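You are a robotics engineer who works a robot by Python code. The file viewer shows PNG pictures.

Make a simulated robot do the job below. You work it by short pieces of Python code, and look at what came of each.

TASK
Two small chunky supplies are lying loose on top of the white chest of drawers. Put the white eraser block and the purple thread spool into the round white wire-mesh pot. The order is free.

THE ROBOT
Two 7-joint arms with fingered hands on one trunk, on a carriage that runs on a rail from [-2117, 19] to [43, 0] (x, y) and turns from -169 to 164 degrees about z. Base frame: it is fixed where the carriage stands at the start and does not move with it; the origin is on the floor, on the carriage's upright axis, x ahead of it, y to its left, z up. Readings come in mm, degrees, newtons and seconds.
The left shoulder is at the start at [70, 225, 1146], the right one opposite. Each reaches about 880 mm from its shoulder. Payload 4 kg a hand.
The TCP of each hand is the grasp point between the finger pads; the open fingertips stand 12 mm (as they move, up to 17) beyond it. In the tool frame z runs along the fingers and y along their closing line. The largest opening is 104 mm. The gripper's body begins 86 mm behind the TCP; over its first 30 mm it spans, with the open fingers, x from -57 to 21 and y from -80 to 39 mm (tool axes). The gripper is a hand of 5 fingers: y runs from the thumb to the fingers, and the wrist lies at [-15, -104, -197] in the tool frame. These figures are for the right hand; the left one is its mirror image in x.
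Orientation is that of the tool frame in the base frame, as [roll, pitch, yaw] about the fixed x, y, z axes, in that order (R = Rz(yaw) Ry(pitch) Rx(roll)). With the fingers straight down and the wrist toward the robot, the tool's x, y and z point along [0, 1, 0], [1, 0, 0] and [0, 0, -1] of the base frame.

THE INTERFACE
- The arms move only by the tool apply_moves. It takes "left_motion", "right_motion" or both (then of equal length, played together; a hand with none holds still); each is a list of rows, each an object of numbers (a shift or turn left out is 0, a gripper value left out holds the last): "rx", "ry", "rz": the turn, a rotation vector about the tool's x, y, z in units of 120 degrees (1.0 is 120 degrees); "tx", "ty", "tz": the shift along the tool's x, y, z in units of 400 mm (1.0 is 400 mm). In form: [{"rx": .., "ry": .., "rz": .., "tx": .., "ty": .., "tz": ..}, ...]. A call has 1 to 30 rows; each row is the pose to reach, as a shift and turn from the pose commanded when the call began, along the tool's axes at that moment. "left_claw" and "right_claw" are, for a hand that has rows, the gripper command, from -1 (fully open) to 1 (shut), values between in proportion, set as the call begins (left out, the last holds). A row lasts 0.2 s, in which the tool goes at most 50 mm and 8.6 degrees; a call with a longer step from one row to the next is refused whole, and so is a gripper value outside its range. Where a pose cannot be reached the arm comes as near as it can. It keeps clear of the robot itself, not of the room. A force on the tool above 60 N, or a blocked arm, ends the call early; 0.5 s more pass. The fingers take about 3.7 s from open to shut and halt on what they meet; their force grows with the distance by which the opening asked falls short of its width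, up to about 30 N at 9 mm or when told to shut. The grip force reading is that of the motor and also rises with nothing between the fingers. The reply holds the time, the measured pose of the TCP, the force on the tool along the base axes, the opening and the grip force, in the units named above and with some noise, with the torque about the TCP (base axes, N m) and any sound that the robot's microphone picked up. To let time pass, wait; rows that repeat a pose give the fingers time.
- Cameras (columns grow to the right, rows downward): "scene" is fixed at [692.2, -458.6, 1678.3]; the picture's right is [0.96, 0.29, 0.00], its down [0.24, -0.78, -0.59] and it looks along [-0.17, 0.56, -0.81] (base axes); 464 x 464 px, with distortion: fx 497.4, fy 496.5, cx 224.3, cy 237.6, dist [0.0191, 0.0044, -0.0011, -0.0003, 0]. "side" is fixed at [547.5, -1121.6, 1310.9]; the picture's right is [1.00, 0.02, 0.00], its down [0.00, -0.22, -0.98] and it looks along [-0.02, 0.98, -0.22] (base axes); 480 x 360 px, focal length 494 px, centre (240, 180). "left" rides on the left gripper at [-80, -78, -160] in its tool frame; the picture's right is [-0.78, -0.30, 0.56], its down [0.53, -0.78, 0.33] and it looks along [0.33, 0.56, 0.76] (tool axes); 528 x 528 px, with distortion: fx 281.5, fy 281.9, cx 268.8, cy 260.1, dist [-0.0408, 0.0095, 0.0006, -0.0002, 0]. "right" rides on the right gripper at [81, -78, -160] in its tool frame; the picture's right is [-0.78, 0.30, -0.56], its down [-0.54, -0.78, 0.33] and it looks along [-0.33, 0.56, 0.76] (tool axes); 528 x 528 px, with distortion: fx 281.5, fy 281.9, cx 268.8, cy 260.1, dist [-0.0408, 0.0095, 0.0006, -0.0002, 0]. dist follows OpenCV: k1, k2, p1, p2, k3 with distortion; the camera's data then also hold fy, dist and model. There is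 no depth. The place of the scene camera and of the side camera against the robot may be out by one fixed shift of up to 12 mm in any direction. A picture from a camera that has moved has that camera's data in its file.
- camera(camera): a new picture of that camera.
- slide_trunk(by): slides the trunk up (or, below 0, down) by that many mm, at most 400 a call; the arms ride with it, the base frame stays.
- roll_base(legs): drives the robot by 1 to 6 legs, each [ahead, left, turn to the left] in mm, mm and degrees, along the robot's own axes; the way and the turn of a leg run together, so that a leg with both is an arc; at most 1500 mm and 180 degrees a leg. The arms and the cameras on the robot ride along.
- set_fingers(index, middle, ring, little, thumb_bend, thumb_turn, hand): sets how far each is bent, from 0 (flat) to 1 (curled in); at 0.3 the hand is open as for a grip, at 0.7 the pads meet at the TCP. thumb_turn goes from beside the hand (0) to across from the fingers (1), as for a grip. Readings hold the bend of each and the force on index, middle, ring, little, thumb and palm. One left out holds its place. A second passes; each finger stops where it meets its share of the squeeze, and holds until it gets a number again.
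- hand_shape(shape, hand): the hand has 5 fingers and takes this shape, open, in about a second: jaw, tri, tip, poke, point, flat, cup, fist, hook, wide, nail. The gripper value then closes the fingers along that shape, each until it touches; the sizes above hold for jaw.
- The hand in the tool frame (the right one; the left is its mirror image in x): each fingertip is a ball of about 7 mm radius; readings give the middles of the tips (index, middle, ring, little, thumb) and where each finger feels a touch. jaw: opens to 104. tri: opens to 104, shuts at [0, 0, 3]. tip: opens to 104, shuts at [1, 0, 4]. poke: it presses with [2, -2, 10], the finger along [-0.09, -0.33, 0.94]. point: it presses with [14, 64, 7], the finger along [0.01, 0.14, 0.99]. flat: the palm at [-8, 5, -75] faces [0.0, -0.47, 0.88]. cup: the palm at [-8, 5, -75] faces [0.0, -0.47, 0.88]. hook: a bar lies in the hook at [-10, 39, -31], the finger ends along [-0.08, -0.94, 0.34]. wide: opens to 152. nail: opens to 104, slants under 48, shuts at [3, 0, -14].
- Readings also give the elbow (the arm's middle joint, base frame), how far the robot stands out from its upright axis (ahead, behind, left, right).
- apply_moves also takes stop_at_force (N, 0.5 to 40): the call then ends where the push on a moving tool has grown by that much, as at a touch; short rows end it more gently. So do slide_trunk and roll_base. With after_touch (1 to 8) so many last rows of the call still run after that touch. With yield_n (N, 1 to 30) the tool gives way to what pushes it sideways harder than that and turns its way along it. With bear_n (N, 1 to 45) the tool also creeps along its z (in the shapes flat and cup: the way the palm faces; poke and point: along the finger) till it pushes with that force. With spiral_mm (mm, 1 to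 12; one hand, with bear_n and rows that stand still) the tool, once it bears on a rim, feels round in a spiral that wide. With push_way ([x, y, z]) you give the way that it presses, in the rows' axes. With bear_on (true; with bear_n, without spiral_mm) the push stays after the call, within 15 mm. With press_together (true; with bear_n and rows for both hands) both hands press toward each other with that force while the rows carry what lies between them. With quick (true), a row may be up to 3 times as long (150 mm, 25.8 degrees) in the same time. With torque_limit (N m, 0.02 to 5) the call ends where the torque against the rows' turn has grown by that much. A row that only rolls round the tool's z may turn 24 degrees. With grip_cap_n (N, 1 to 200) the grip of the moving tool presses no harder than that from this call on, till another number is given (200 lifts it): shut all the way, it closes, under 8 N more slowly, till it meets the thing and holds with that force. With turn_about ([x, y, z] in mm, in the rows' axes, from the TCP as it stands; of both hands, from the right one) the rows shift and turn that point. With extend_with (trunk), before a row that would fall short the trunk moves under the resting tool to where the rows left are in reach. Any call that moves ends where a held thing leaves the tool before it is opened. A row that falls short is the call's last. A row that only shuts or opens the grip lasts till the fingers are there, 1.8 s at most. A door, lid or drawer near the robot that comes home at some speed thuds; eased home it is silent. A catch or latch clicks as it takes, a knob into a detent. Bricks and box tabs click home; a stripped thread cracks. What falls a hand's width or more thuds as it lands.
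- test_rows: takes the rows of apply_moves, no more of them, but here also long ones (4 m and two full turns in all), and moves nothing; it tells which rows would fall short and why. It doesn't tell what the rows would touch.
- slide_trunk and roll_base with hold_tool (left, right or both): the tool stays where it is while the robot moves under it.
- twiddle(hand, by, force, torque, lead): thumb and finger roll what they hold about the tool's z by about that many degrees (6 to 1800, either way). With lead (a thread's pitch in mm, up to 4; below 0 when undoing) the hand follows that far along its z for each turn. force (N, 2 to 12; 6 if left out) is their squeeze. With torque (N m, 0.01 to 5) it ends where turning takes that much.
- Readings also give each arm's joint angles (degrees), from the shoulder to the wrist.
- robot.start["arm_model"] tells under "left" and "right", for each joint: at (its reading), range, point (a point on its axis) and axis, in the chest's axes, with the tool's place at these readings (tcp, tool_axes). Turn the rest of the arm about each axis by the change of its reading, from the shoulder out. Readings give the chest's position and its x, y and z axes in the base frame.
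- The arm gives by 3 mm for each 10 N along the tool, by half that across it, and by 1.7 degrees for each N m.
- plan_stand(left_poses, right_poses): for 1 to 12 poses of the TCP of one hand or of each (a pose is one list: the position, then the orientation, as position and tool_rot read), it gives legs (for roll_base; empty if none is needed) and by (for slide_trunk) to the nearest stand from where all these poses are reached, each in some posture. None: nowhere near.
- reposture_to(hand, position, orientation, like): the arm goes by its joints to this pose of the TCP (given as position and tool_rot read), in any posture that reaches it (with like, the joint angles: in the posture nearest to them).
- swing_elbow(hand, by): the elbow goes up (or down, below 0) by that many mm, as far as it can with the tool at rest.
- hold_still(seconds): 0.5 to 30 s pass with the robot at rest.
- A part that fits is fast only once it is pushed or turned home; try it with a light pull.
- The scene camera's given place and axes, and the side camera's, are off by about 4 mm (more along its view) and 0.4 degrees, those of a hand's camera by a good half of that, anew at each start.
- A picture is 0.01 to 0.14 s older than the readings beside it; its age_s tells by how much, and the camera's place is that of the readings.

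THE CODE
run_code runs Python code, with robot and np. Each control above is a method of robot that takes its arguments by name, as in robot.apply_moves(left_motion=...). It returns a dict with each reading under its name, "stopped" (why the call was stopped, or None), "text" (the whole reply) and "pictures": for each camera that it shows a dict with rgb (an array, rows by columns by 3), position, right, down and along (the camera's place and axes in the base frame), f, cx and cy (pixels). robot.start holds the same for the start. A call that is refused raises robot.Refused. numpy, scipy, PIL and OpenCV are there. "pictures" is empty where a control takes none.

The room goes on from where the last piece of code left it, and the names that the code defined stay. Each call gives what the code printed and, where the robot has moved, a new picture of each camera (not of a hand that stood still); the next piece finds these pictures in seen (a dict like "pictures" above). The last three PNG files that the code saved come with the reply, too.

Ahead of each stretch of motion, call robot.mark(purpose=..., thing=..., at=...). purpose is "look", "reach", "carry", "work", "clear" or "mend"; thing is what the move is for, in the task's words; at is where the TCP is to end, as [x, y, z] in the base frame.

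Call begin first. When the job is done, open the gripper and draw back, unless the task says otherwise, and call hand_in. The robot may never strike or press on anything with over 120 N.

Request:
begin()

```text
The code runs in /workdir/runs/start0.
t: 0.0
left_position: [630.9, 153.9, 1260.1]
left_tool_rot: [-180.0, 0.0, 90.0]
left_wrist_force: [-0.4, 0.2, -0.3]
left_ft_torque: [-0.01, -0.01, -0.02]
left_width: 103.4
left_grasp_force: 0.1
left_shape: jaw
left_bend: [0.3, 0.3, 0.3, 0.3, 0.3, 0.97]
left_finger forces: [0.0, 0.0, 0.0, 0.1, 0.0, 0.0]
left_fingertips: [[-6.5, 58.3, 2.7], [11.8, 59.2, 3.4], [27.9, 60.2, 0.3], [42.7, 56.9, -18.1], [1.0, -58.7, 1.8]]
left_joint angles: [98.9, 18.8, -42.1, 72.7, 50.1, -113.3, 33.8]
left_elbow: [390.1, 323.9, 1209.8]
right_position: [485.9, -234.1, 1157.5]
right_tool_rot: [-180.0, 0.1, 90.0]
right_wrist_force: [-0.4, -0.1, 0.2]
right_ft_torque: [0.0, 0.0, 0.03]
right_width: 103.5
right_grasp_force: 0.0
right_shape: jaw
right_bend: [0.3, 0.3, 0.3, 0.3, 0.3, 0.97]
right_finger forces: [0.1, 0.0, 0.0, 0.0, 0.0, 0.0]
right_fingertips: [[5.8, 57.0, 3.0], [-10.5, 59.4, 3.3], [-27.7, 58.8, -0.1], [-42.1, 57.3, -19.3], [0.1, -59.3, 1.3]]
right_joint angles: [85.9, 49.8, -42.4, 118.0, -107.2, 113.0, -126.2]
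right_elbow: [298.3, -473.8, 1144.1]
trunk travel left (down, up): [-641.0, 299.0]
robot x, y, heading: [1.5, -2.8, 0.0]
stands out: [707.0, 2338.0, 402.0, 556.0]
chest position: [0.1, 1.0, 1146.9]
chest axes: [[1.0, 0.0, 0.0], [0.0, 1.0, 0.0], [0.0, 0.0, 1.0]]
at 0 s; pictures: scene, right, left, side
```

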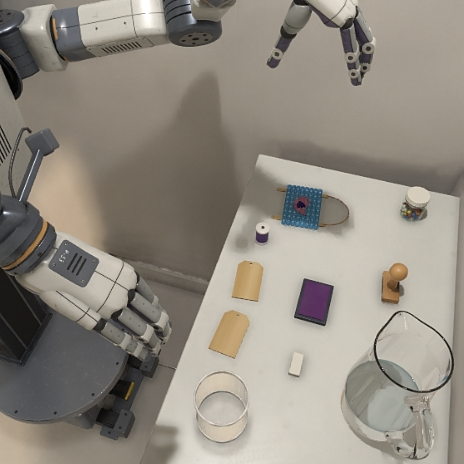

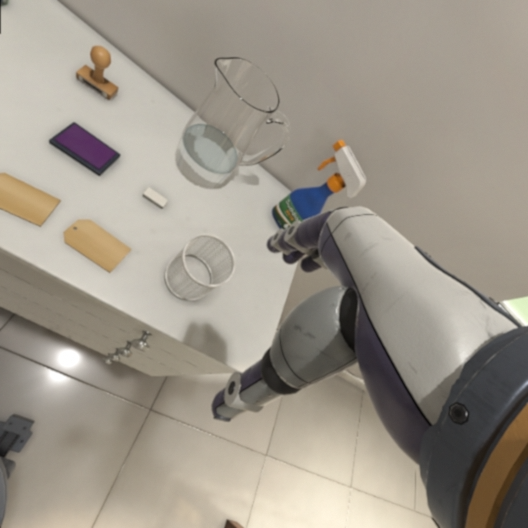

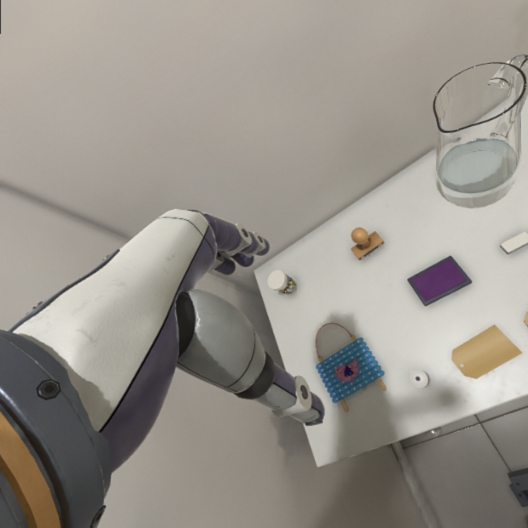

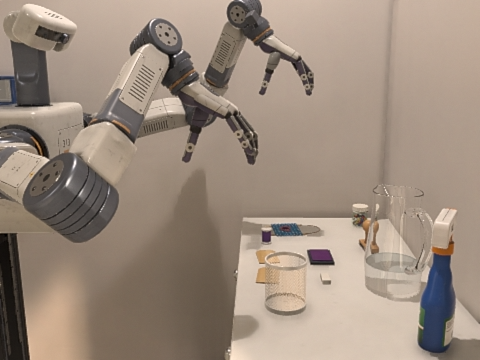

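```python
from PIL import Image
import cv2
S=robot.start
for k,v in S.items():
    if k not in('pictures','text'): print(k,v)
P=S['pictures']
for k,v in P.items():
    print(k,{a:b for a,b in v.items() if a!='rgb'})
def crop(p,box,s,name):
    im=Image.fromarray(np.asarray(p['rgb']).astype(np.uint8)).crop(box)
    im=im.resize((im.width*s,im.height*s),Image.BICUBIC); im.save(name)
crop(P['scene'],(170,200,370,460),4,'a.png')
crop(P['side'],(230,200,370,330),7,'b.png')
crop(P['right'],(120,160,260,320),6,'c.png')
```

```text
stopped None
t 0.0
left_position [630.9, 153.9, 1260.1]
left_tool_rot [-180.0, 0.0, 90.0]
left_wrist_force [-0.4, 0.2, -0.3]
left_ft_torque [-0.01, -0.01, -0.02]
left_width 103.4
left_grasp_force 0.1
left_shape jaw
left_bend [0.3, 0.3, 0.3, 0.3, 0.3, 0.97]
left_finger forces [0.0, 0.0, 0.0, 0.1, 0.0, 0.0]
left_fingertips [[-6.5, 58.3, 2.7], [11.8, 59.2, 3.4], [27.9, 60.2, 0.3], [42.7, 56.9, -18.1], [1.0, -58.7, 1.8]]
left_joint angles [98.9, 18.8, -42.1, 72.7, 50.1, -113.3, 33.8]
left_elbow [390.1, 323.9, 1209.8]
right_position [485.9, -234.1, 1157.5]
right_tool_rot [-180.0, 0.1, 90.0]
right_wrist_force [-0.4, -0.1, 0.2]
right_ft_torque [0.0, 0.0, 0.03]
right_width 103.5
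right_grasp_force 0.0
right_shape jaw
right_bend [0.3, 0.3, 0.3, 0.3, 0.3, 0.97]
right_finger forces [0.1, 0.0, 0.0, 0.0, 0.0, 0.0]
right_fingertips [[5.8, 57.0, 3.0], [-10.5, 59.4, 3.3], [-27.7, 58.8, -0.1], [-42.1, 57.3, -19.3], [0.1, -59.3, 1.3]]
right_joint angles [85.9, 49.8, -42.4, 118.0, -107.2, 113.0, -126.2]
right_elbow [298.3, -473.8, 1144.1]
trunk travel left (down, up) [-641.0, 299.0]
robot x, y, heading [1.5, -2.8, 0.0]
stands out [707.0, 2338.0, 402.0, 556.0]
chest position [0.1, 1.0, 1146.9]
chest axes [[1.0, 0.0, 0.0], [0.0, 1.0, 0.0], [0.0, 0.0, 1.0]]
arm_model {'left': {'at': [98.86, 18.82, -42.13, 72.73, 50.07, -113.25, 33.77], 'range': [[-66.0, 170.0], [-23.0, 147.0], [-147.0, 147.0], [2.0, 144.0], [-164.0, 164.0], [-115.0, 115.0], [-172.0, 172.0]], 'point': [[70.0, 155.0, 0.0], [70.0, 225.0, 0.0], [165.4, 257.9, 14.9], [389.9, 322.0, 64.9], [445.4, 279.6, 142.5], [526.5, 168.6, 311.1], [559.6, 168.6, 267.1]], 'axis': [[0.0, -1.0, 0.0], [-0.154, 0.0, 0.9881], [-0.9352, -0.3226, -0.1458], [0.3397, -0.702, -0.6259], [-0.3728, 0.5105, -0.7749], [-0.444, -0.8314, -0.3341], [-0.6014, 0.0002, 0.7989]], 'slides': [False, False, False, False, False, False, False], 'tcp': [630.9, 153.5, 113.8], 'tool_axes': [[-0.0002, 1.0, -0.0003], [1.0, 0.0002, -0.0005], [-0.0005, -0.0003, -1.0]]}, 'right': {'at': [85.86, 49.84, -42.36, 118.03, -107.19, 113.05, -126.19], 'range': [[-66.0, 170.0], [-23.0, 147.0], [-147.0, 147.0], [2.0, 144.0], [-164.0, 164.0], [-115.0, 115.0], [-172.0, 172.0]], 'point': [[70.0, -155.0, 0.0], [70.0, -225.0, 0.0], [135.6, -303.0, -4.7], [300.0, -476.2, -1.8], [337.0, -409.5, 69.4], [380.1, -247.9, 208.6], [413.2, -247.9, 164.7]], 'axis': [[0.0, -1.0, 0.0], [-0.0721, 0.0, -0.9974], [0.6432, -0.7643, -0.0465], [-0.5147, -0.4765, 0.7128], [0.1982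, 0.7427, 0.6396], [-0.6448, 0.5903, -0.4856], [0.6017, 0.0002, -0.7987]], 'slides': [False, False, False, False, False, False, False], 'tcp': [484.5, -232.9, 11.4], 'tool_axes': [[-0.0003, 1.0, 0.0001], [1.0, 0.0003, -0.0002], [-0.0002, 0.0001, -1.0]]}}
scene {'position': array([ 692.2, -458.6, 1678.3]), 'right': array([0.9568, 0.2909, 0.    ]), 'down': array([ 0.2359, -0.7758, -0.5853]), 'along': array([-0.1703,  0.56  , -0.8108]), 'f': 497.4, 'cx': 224.3, 'cy': 237.6, 'fy': 496.5, 'dist': array([ 0.0191,  0.0044, -0.0011, -0.0003,  0.    ]), 'model': 'radial', 'age_s': 0.055}
right {'position': array([ 405.1, -151.7, 1317.6]), 'right': array([ 0.2948, -0.7763,  0.5572]), 'down': array([-0.7767, -0.5343, -0.3335]), 'along': array([ 0.5566, -0.3345, -0.7605]), 'f': 281.5, 'cx': 268.8, 'cy': 260.1, 'fy': 281.9, 'dist': array([-0.0408,  0.0095,  0.0006, -0.0002,  0.    ]), 'model': 'radial', 'age_s': 0.048}
left {'position': array([ 554.6,   74.6, 1421. ]), 'right': array([-0.2947, -0.7772, -0.5559]), 'down': array([-0.7782,  0.5329, -0.3324]), 'along': array([ 0.5546,  0.3346, -0.7619]), 'f': 281.5, 'cx': 268.8, 'cy': 260.1, 'fy': 281.9, 'dist': array([-0.0408,  0.0095,  0.0006, -0.0002,  0.    ]), 'model': 'radial', 'age_s': 0.031}
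side {'position': array([  547.5, -1121.6,  1310.9]), 'right': array([0.9998, 0.022 , 0.    ]), 'down': array([ 0.0049, -0.2203, -0.9754]), 'along': array([-0.0215,  0.9752, -0.2204]), 'f': 494.5, 'cx': 240.0, 'cy': 180.0, 'age_s': 0.033}
at 0 s; pictures: a.png, b.png, c.png
```

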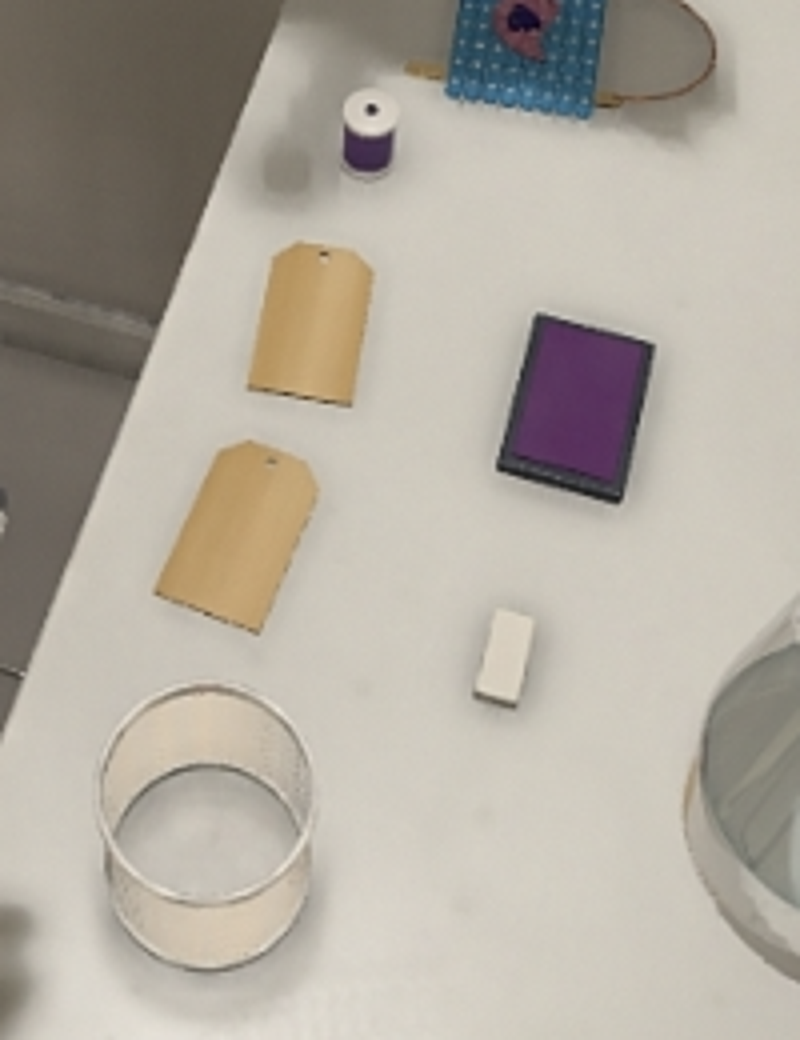

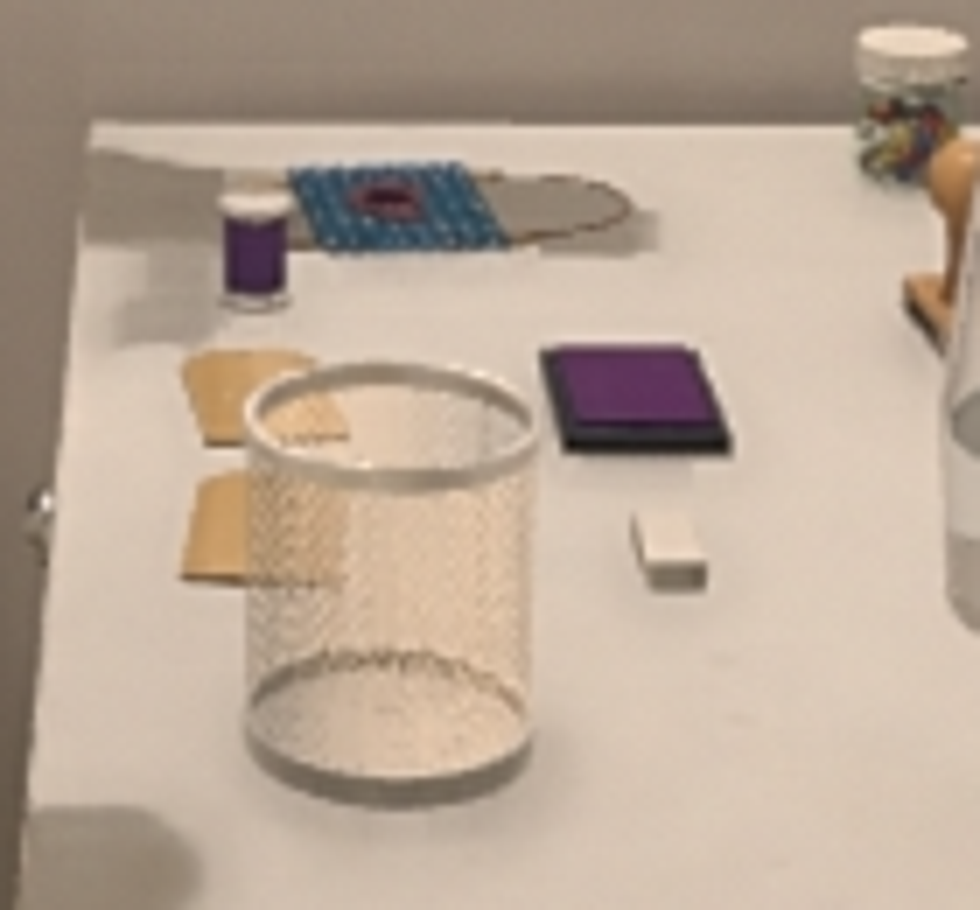

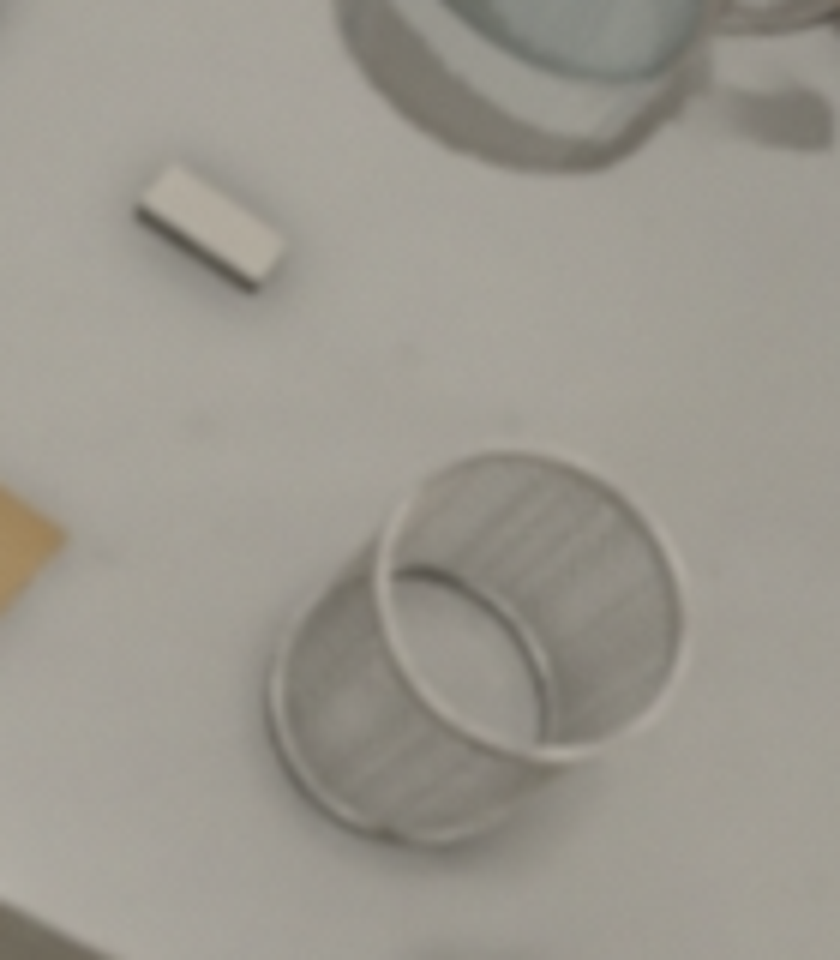

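```python
from PIL import ImageDraw
def zoom(p,box,s,grid=10):
    im=Image.fromarray(np.asarray(p['rgb']).astype(np.uint8)).crop(box)
    im=im.resize((im.width*s,im.height*s),Image.BICUBIC)
    d=ImageDraw.Draw(im)
    for x in range((box[0]//grid+1)*grid,box[2],grid):
        X=(x-box[0]+0.5)*s; d.line([X,0,X,8],fill='red'); d.text((X+2,8),str(x),fill='red')
    for y in range((box[1]//grid+1)*grid,box[3],grid):
        Y=(y-box[1]+0.5)*s; d.line([0,Y,8,Y],fill='red'); d.text((10,Y-4),str(y),fill='red')
    return im
zoom(P['left'],(395,220,528,400),6).save('a.png')
zoom(P['right'],(0,110,180,290),6).save('b.png')
zoom(P['scene'],(200,215,345,385),6).save('c.png')
```

```text
at 0 s; pictures: a.png, b.png, c.png
```

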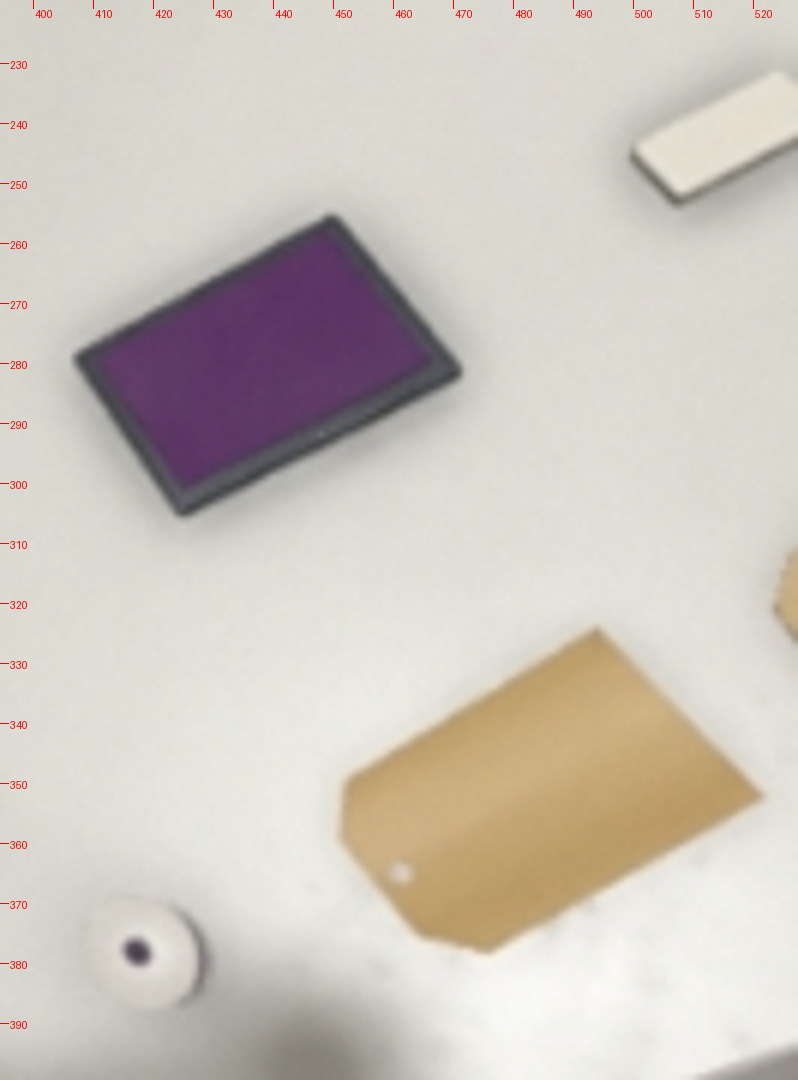

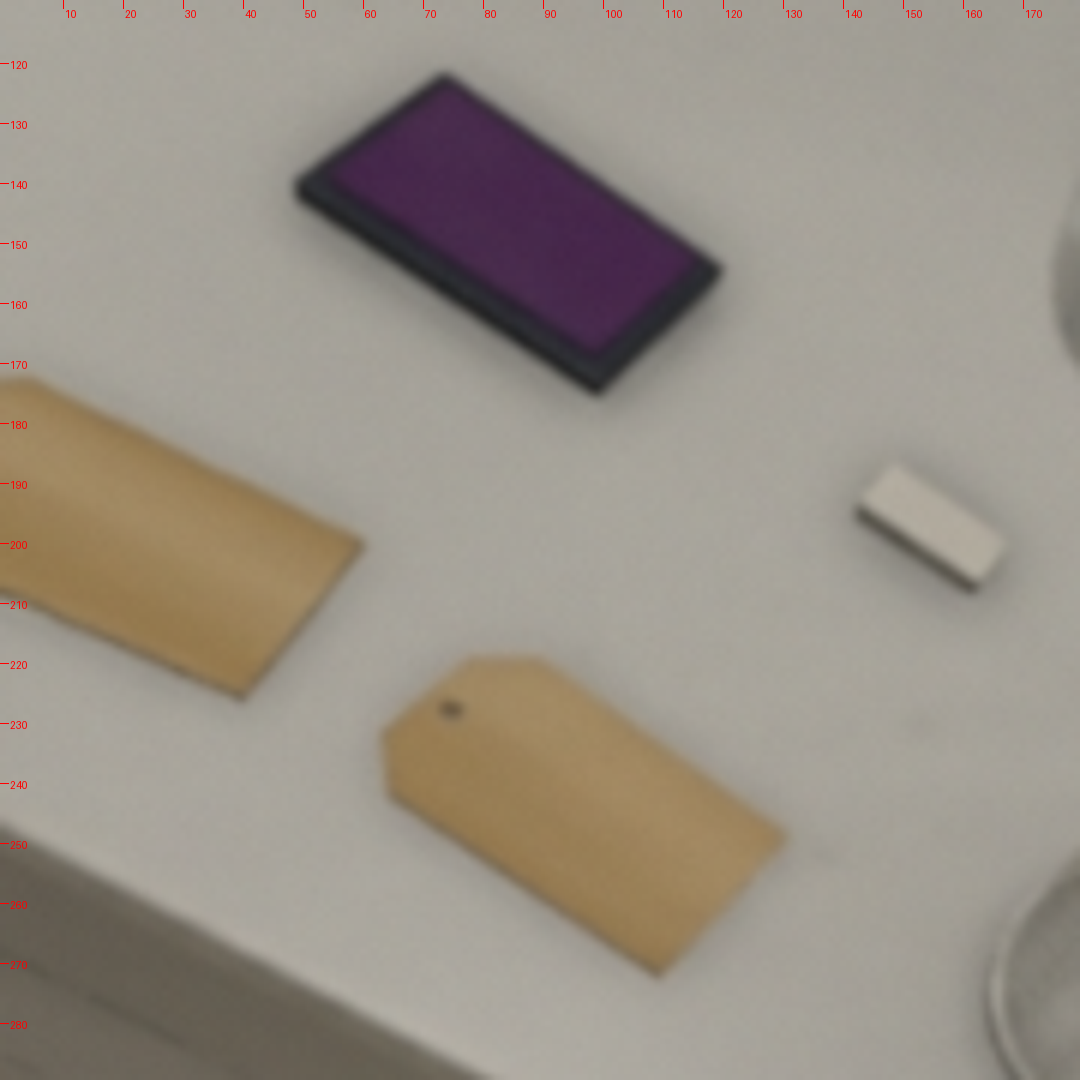

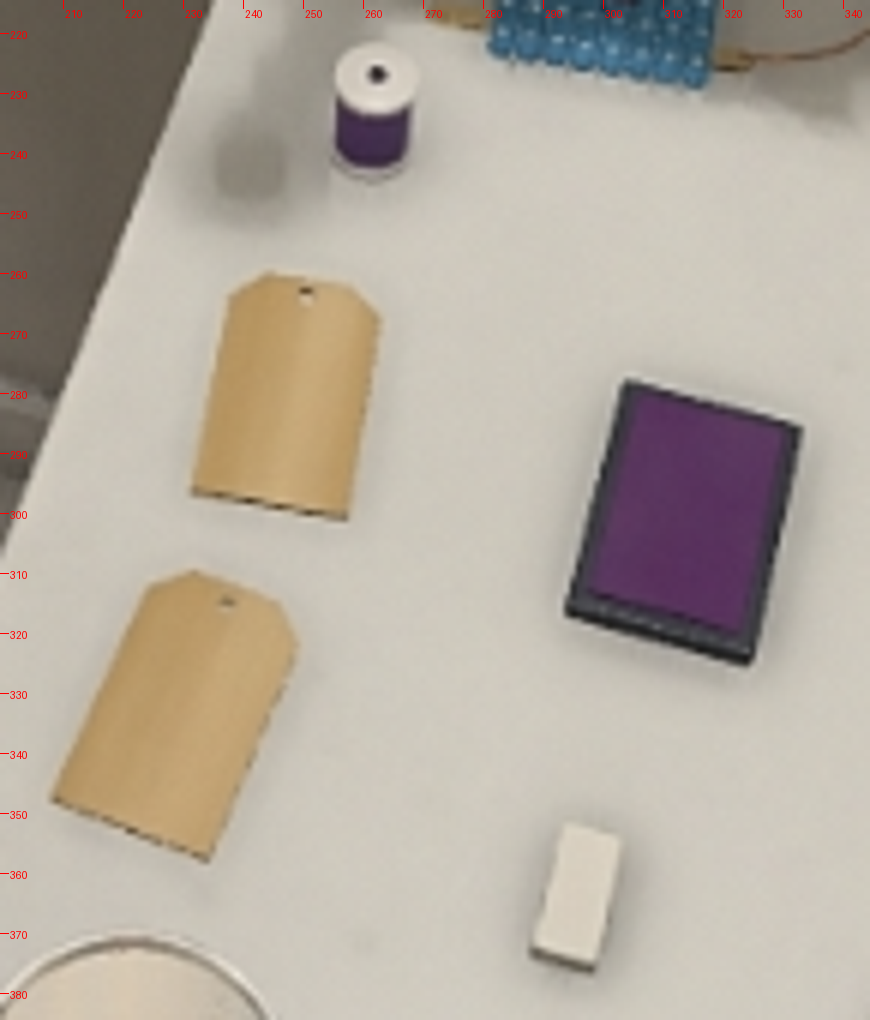

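```python
def ray(p,uv):
    K=np.array([[p['f'],0,p['cx']],[0,p.get('fy',p['f']),p['cy']],[0,0,1.]])
    d=np.asarray(p.get('dist',np.zeros(5)),float)
    n=cv2.undistortPoints(np.array([[uv]],float),K,d)[0,0]
    v=n[0]*np.array(p['right'])+n[1]*np.array(p['down'])+np.array(p['along'])
    return np.array(p['position'],float),v/np.linalg.norm(v)
def proj(p,X):
    X=np.atleast_2d(np.array(X,float))
    K=np.array([[p['f'],0,p['cx']],[0,p.get('fy',p['f']),p['cy']],[0,0,1.]])
    d=np.asarray(p.get('dist',np.zeros(5)),float)
    R=np.array([p['right'],p['down'],p['along']])
    Y=(X-p['position'])@R.T
    return cv2.projectPoints(Y,np.zeros(3),np.zeros(3),K,d)[0][:,0]
def tri(obs):
    A=np.zeros((3,3));b=np.zeros(3);rs=[]
    for p,uv in obs:
        o,v=ray(p,uv);M=np.eye(3)-np.outer(v,v);A+=M;b+=M@o;rs.append((o,M))
    X=np.linalg.solve(A,b)
    return X.round(1),[round(float(np.linalg.norm(M@(X-o))),1) for o,M in rs]
def onz(p,uv,z):
    o,v=ray(p,uv);return o+v*(z-o[2])/v[2]
L=lambda x,y:(P['left'],(395+x/6-.5,220+y/6-.5))
Rr=lambda x,y:(P['right'],(0+x/6-.5,110+y/6-.5))
C=lambda x,y:(P['scene'],(200+x/6-.5,215+y/6-.5))
Sd=lambda x,y:(P['side'],(230+x/7-.5,200+y/7-.5))
pts={
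'tag1_nearleft':[L(765,797),Rr(243,700),C(191,492),Sd(205,444)],
'tag1_nearright':[L(598,626),Rr(366,541),C(349,518),Sd(350,437)],
'tag2_nl':[None,Rr(660,977),C(50,799),Sd(180,578)],
'tag2_nr':[None,Rr(790,836),C(209,861),Sd(345,583)],
'pad_farleft':[L(183,491),Rr(328,177),C(640,392),Sd(552,347)],
'pad_farright':[L(98,362),Rr(447,85),C(786,430),Sd(691,347)],
'pad_nr':[L(327,233),Rr(697,262),C(741,633),Sd(722,418)],
'pad_nl':[L(433,361),Rr(595,353),C(587,592),Sd(577,418)],
'er_farleft':[L(680,195),Rr(859,499),C(565,821),Sd(634,511)],
'er_farright':[L(635,148),Rr(895,461),C(622,835),Sd(690,510)],
'er_nr':[L(779,69),Rr(1008,543),C(596,962),Sd(705,561)],
'er_nl':[None,Rr(978,581),C(532,947),Sd(648,562)],
'spool_top':[L(137,952),None,C(377,74),Sd(255,203)],
}
for k,o in pts.items():
    print(k,'all',tri([a for a in o if a]))
    if o[0] and o[1]: print('    hands',tri(o[:2]))
    print('    fixed',tri(o[2:]))
```

```text
tag1_nearleft all (array([566.5,  -9. , 853.3]), [4.3, 5.7, 7.8, 3.0])
    hands (array([561.4,  -7.7, 865.5]), [0.8, 0.8])
    fixed (array([570.1, -19. , 859.5]), [2.3, 2.3])
tag1_nearright all (array([616.8,  -3.3, 853.9]), [4.2, 6.2, 8.0, 2.9])
    hands (array([610.6,  -1.9, 867.3]), [0.8, 0.8])
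    fixed (array([619.6, -14.1, 860.6]), [2.4, 2.4])
tag2_nl all (array([ 558.2, -119.3,  852.7]), [5.2, 6.9, 3.6])
    fixed (array([ 560.2, -129.3,  860.7]), [1.8, 1.8])
tag2_nr all (array([ 608.9, -124.4,  853.7]), [5.3, 6.9, 3.8])
    fixed (array([ 610.4, -134.6,  862.1]), [1.5, 1.5])
pad_farleft all (array([694.6,  63.3, 862.2]), [3.7, 5.7, 8.1, 2.5])
    hands (array([687.6,  63.3, 874.7]), [0.2, 0.2])
    fixed (array([696. ,  51.8, 868.8]), [3.1, 3.1])
pad_farright all (array([742.3,  63. , 862.2]), [4.8, 6.6, 7.8, 3.7])
    hands (array([732. ,  62.7, 876.8]), [0.6, 0.6])
    fixed (array([743.7,  50.3, 870. ]), [1.5, 1.5])
pad_nr all (array([741.5, -11.9, 863.8]), [3.8, 5.8, 7.9, 4.6])
    hands (array([733.4,  -9.9, 873.7]), [1.0, 1.0])
    fixed (array([742.6, -24.6, 873. ]), [1.5, 1.5])
pad_nl all (array([693.9, -11.9, 864.4]), [3.5, 6.2, 8.3, 3.1])
    hands (array([686.7,  -9.8, 876.9]), [0.7, 0.7])
    fixed (array([695.2, -23.9, 872.2]), [2.5, 2.5])
er_farleft all (array([703.2, -86.5, 863. ]), [3.8, 6.0, 7.5, 2.9])
    hands (array([695.4, -83. , 876.1]), [0.9, 0.9])
    fixed (array([704.4, -96.3, 870. ]), [2.4, 2.4])
er_farright all (array([720.5, -86.9, 863.8]), [4.1, 5.4, 6.8, 2.9])
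    hands (array([712.4, -83.5, 876.4]), [0.3, 0.3])
    fixed (array([721.5, -96.1, 870.5]), [1.8, 1.8])
er_nr all (array([ 720.2, -125.7,  863.3]), [3.5, 5.5, 7.3, 3.1])
    hands (array([ 712.6, -121.6,  874.6]), [0.9, 0.9])
    fixed (array([ 721.2, -134.6,  870.4]), [2.7, 2.7])
er_nl all (array([ 703.9, -125.1,  862.3]), [5.4, 7.6, 3.5])
    fixed (array([ 703.5, -135.6,  870.3]), [2.5, 2.5])
spool_top all (array([587.8, 136.2, 891.8]), [4.9, 4.9, 2.8])
    fixed (array([590.3, 128.5, 896.6]), [1.7, 1.7])
at 0 s; pictures: none, as the robot has not moved
```

```python
from scipy.spatial.transform import Rotation as Rot
def RM(rpy): return Rot.from_euler('xyz',rpy,degrees=True).as_matrix()
def tips(r,h): return np.array(r[h+'_position'])+np.array(r[h+'_fingertips'])@RM(r[h+'_tool_rot']).T
def zoomp(p,box,s,X=None,col='lime',grid=10):
    im=zoom(p,box,s,grid); d=ImageDraw.Draw(im)
    if X is not None:
        for u,v in proj(p,X):
            x=(u-box[0]+.5)*s;y=(v-box[1]+.5)*s
            d.ellipse([x-2,y-2,x+2,y+2],fill=col)
    return im
def cat(ims):
    W=sum(i.width for i in ims);H=max(i.height for i in ims)
    o=Image.new('RGB',(W,H));x=0
    for i in ims:o.paste(i,(x,0));x+=i.width
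    return o
TL=tips(S,'left');TR=tips(S,'right')
print(TL,TR)
T=np.vstack([TL,TR])
zoomp(P['scene'],(255,10,395,100),8,T).save('a.png')
zoomp(P['side'],(170,60,330,180),7,T).save('b.png')
cat([zoomp(P['scene'],(100,300,190,390),7,T),zoomp(P['right'],(200,210,330,430),4,T)]).save('c.png')
```

```text
[[ 689.2  147.4 1257.4]
 [ 690.1  165.7 1256.7]
 [ 691.1  181.8 1259.8]
 [ 687.8  196.6 1278.2]
 [ 572.2  154.9 1258.3]] [[ 542.9        -228.30524482 1154.48988166]
 [ 545.3        -244.60574359 1154.21833097]
 [ 544.7        -261.79978328 1157.64834544]
 [ 543.2        -276.16625104 1176.87344893]
 [ 426.6        -234.00226908 1156.19982745]]
at 0 s; pictures: a.png, b.png, c.png
```

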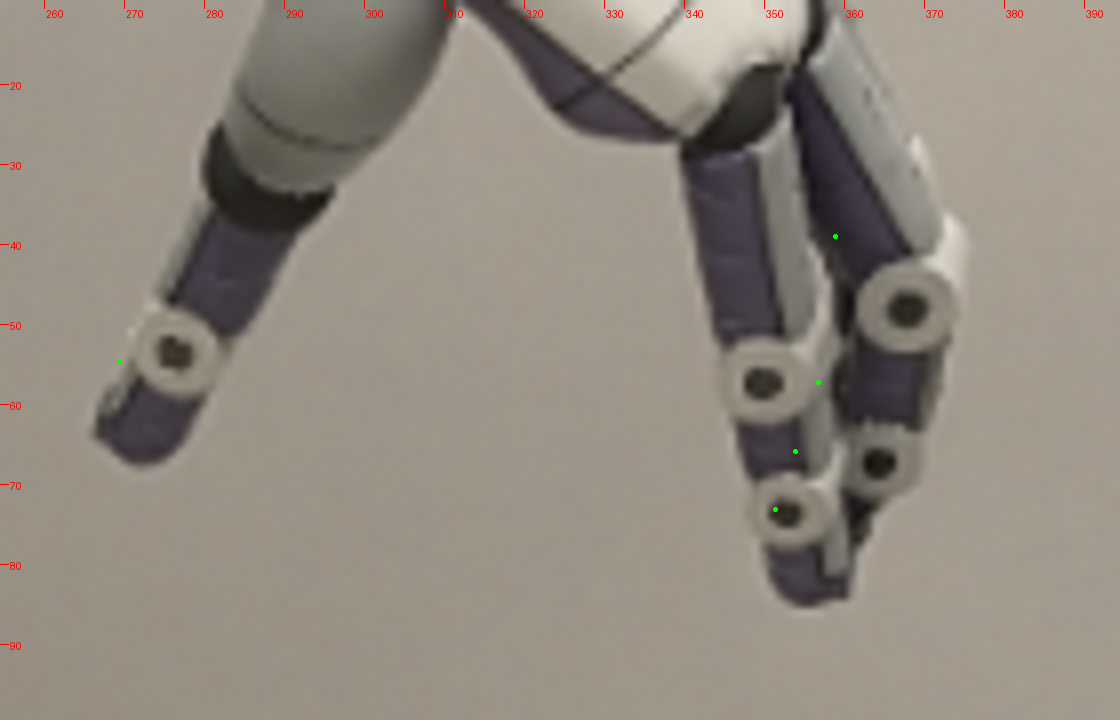

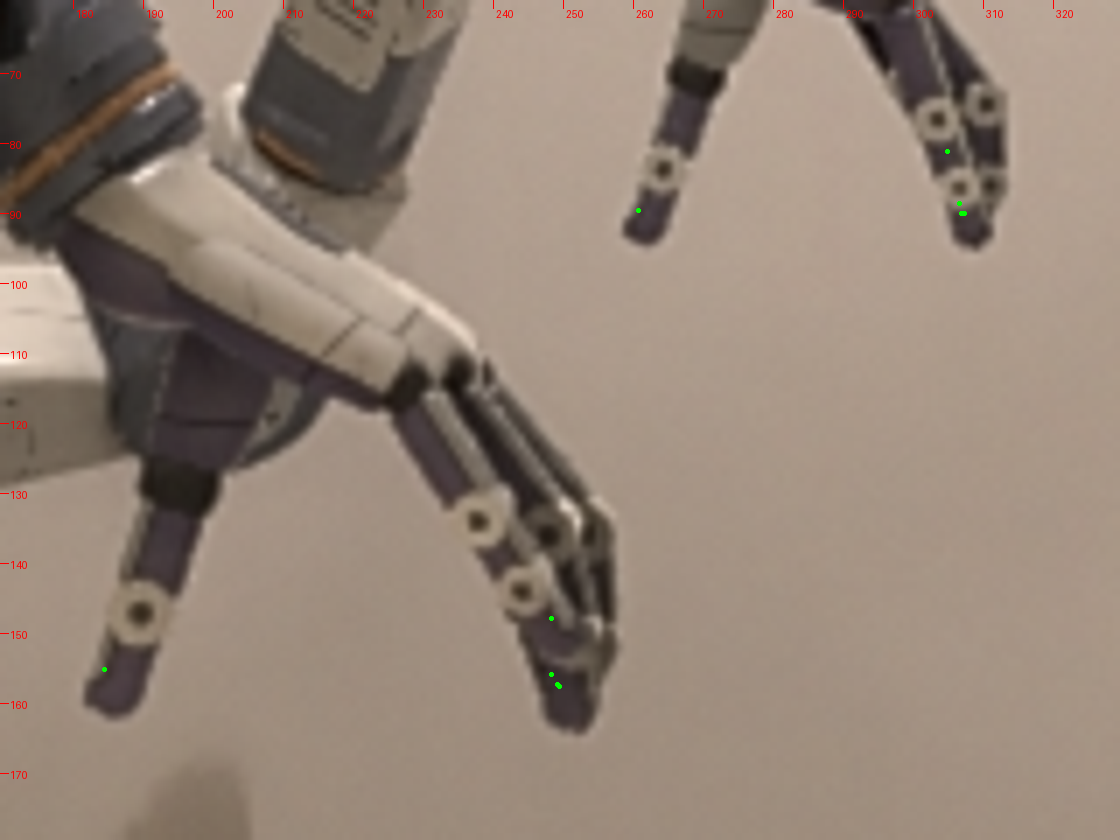

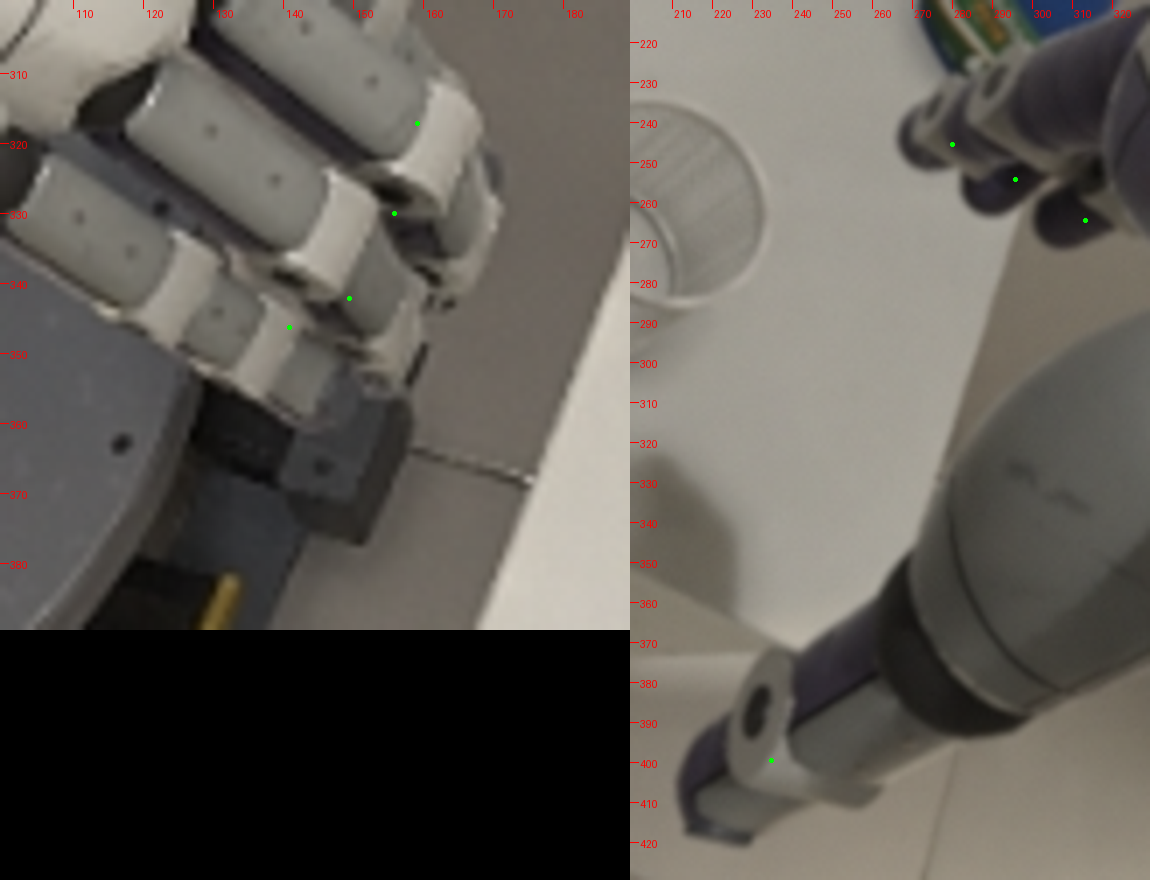

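```python
def avgcam(c,n=6):
    rs=[robot.camera(camera=c) for i in range(n)]
    ps=[r['pictures'][c] for r in rs]
    p=dict(ps[0])
    p['rgb']=np.mean([q['rgb'] for q in ps],0)
    for k in('position','right','down','along'): p[k]=np.mean([q[k] for q in ps],0)
    p['sd']=np.std([q['position'] for q in ps],0)
    return p,rs
A={};allr=[]
for c in ('scene','side','left','right'):
    A[c],rs=avgcam(c); allr+=rs
    print(c,A[c]['position'],A[c]['sd'],A[c]['along'])
print(allr[-1]['text'])
cat([zoomp(A['left'],(200,210,340,440),4,T),zoomp(A['right'],(200,210,330,440),4,T)]).save('c.png')
```

```text
scene [ 692.2 -458.6 1678.3] [1.13686838e-13 5.68434189e-14 0.00000000e+00] [-0.1703  0.56   -0.8108]
side [  547.5 -1121.6  1310.9] [0.00000000e+00 2.27373675e-13 2.27373675e-13] [-0.0215  0.9752 -0.2204]
left [ 554.6   74.6 1421. ] [0.00000000e+00 1.42108547e-14 0.00000000e+00] [ 0.5546  0.3346 -0.7619]
right [ 405.1 -151.7 1317.6] [5.68434189e-14 2.84217094e-14 2.27373675e-13] [ 0.5566 -0.3345 -0.7605]
taken
at 0 s; pictures: c.png
```

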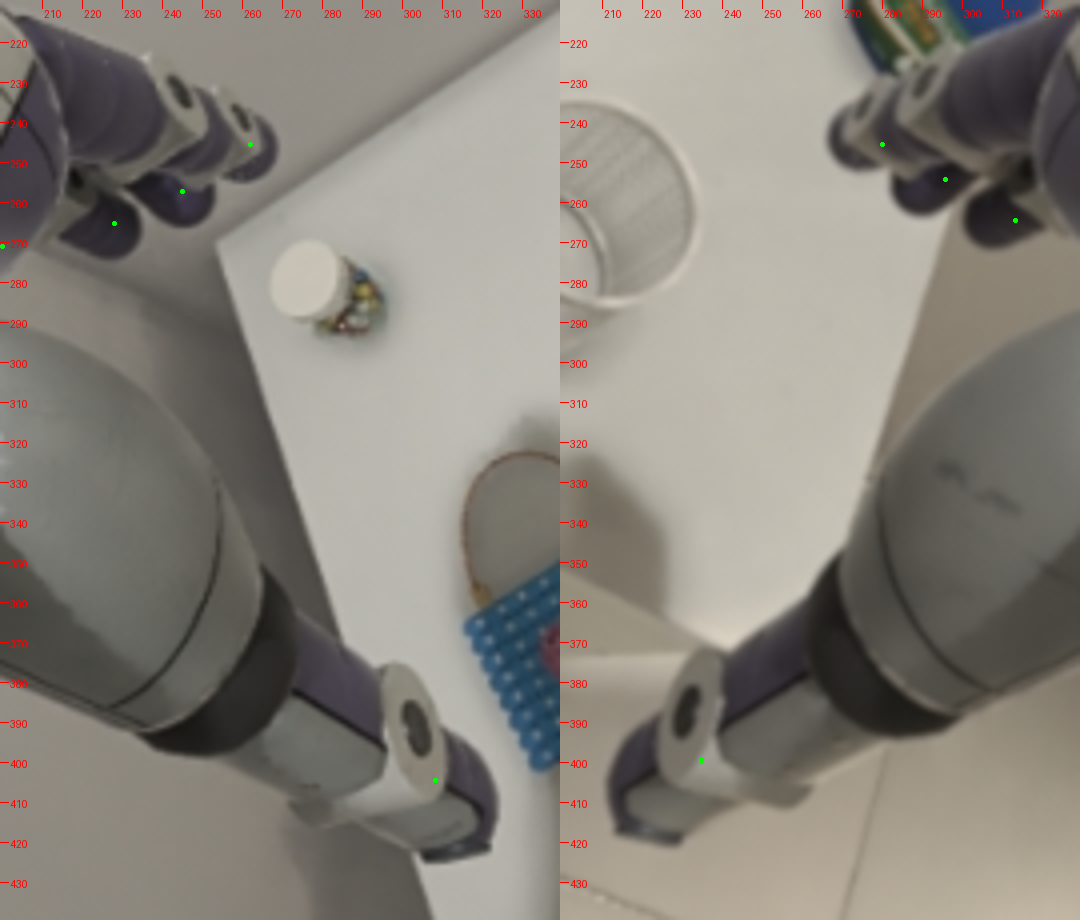

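```python
from scipy.optimize import least_squares
names=['left','right','scene','side']
def corr(p,d):
    q=dict(p);R=Rot.from_rotvec(np.radians(d[3:6])).as_matrix()
    q['position']=np.array(p['position'])+d[:3]
    for k in('right','down','along'): q[k]=R@np.array(p[k])
    return q
known=[('left',TL[0],(199.5+243/4,209.5+147/4)),('left',TL[1],(199.5+181/4,209.5+194/4)),('left',TL[2],(199.5+107/4,209.5+224/4)),('left',TL[4],(199.5+448/4,209.5+795/4)),
('right',TR[0],(199.5+302/4,209.5+135/4)),('right',TR[1],(199.5+363/4,209.5+182/4)),('right',TR[2],(199.5+437/4,209.5+215/4)),('right',TR[4],(199.5+97/4,209.5+780/4)),
('scene',TL[4],(254.5+143/8,9.5+424/8)),('scene',TL[0],(254.5+807/8,9.5+565/8)),
('side',TL[4],(169.5+646/7,59.5+224/7)),('side',TL[0],(169.5+971/7,59.5+228/7)),('side',TR[4],(169.5+115/7,59.5+688/7)),('side',TR[1],(169.5+570/7,59.5+705/7))]
keys=list(pts)
X0=np.array([tri([a for a in pts[k] if a])[0] for k in keys])
def res(x):
    d=x[:24].reshape(4,6);cs=x[24:27];X=x[27:].reshape(-1,3)
    cams={n:corr(P[n],d[i]+(np.r_[cs,0,0,0] if i>1 else 0)) for i,n in enumerate(names)}
    r=[]
    for j,k in enumerate(keys):
        for i,o in enumerate(pts[k]):
            if o: r+=list((proj(cams[names[i]],X[j])[0]-o[1])/0.5)
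    for n,Xk,uv in known: r+=list((proj(cams[n],Xk)[0]-uv)/(3 if n in('left','right') else 1.0))
    r+=list((d[:2]/[2.2,2.2,2.2,.2,.2,.2]).ravel())+list((d[2:]/[3.5,3.5,3.5,.35,.35,.35]).ravel())+list(cs/6)
    return np.array(r)
sol=least_squares(res,np.r_[np.zeros(27),X0.ravel()])
d=sol.x[:24].reshape(4,6);cs=sol.x[24:27];X=sol.x[27:].reshape(-1,3)
np.set_printoptions(precision=2,suppress=True)
print(d,cs,sol.cost)
cov=np.linalg.inv(sol.jac.T@sol.jac)
for j,k in enumerate(keys):print(k,X[j],np.sqrt(np.diag(cov))[27+3*j:30+3*j])
DC={n:d[i]+(np.r_[cs,0,0,0] if i>1 else 0) for i,n in enumerate(names)}
Q={n:corr(A[n],DC[n]) for n in names}
zoom(Q['scene'],(185,362,260,450),11).save('a.png')
zoom(Q['side'],(255,220,320,320),10).save('b.png')
zoom(Q['right'],(158,228,242,308),11).save('c.png')
```

```text
[[ 0.91 -0.16  0.19 -0.09 -0.13 -0.05]
 [ 2.29 -3.37  0.79 -0.08  0.04  0.02]
 [-1.54  2.51  0.41  0.18  0.15  0.16]
 [ 0.56 -0.8   0.18  0.12  0.2   0.01]] [-2.87  5.03  1.72] 17.50890399953584
tag1_nearleft [564.21  -9.77 862.43] [1.05 1.24 2.14]
tag1_nearright [613.86  -4.04 863.23] [1.11 1.24 2.13]
tag2_nl [ 554.43 -119.44  862.93] [1.11 1.24 2.11]
tag2_nr [ 604.4  -124.31  863.58] [1.16 1.25 2.09]
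pad_farleft [690.92  61.47 871.69] [1.24 1.37 2.2 ]
pad_farright [737.43  61.39 871.71] [1.36 1.39 2.23]
pad_nr [736.91 -12.34 872.46] [1.33 1.26 2.13]
pad_nl [690.16 -12.31 873.48] [1.22 1.23 2.1 ]
er_farleft [699.25 -86.   872.03] [1.25 1.2  2.05]
er_farright [716.16 -86.31 872.9 ] [1.28 1.21 2.06]
er_nr [ 716.11 -124.62  872.09] [1.29 1.23 2.05]
er_nl [ 698.49 -124.81  871.69] [1.3  1.28 2.09]
spool_top [584.7  136.26 901.59] [1.1  1.5  2.31]
at 0 s; pictures: a.png, b.png, c.png
```

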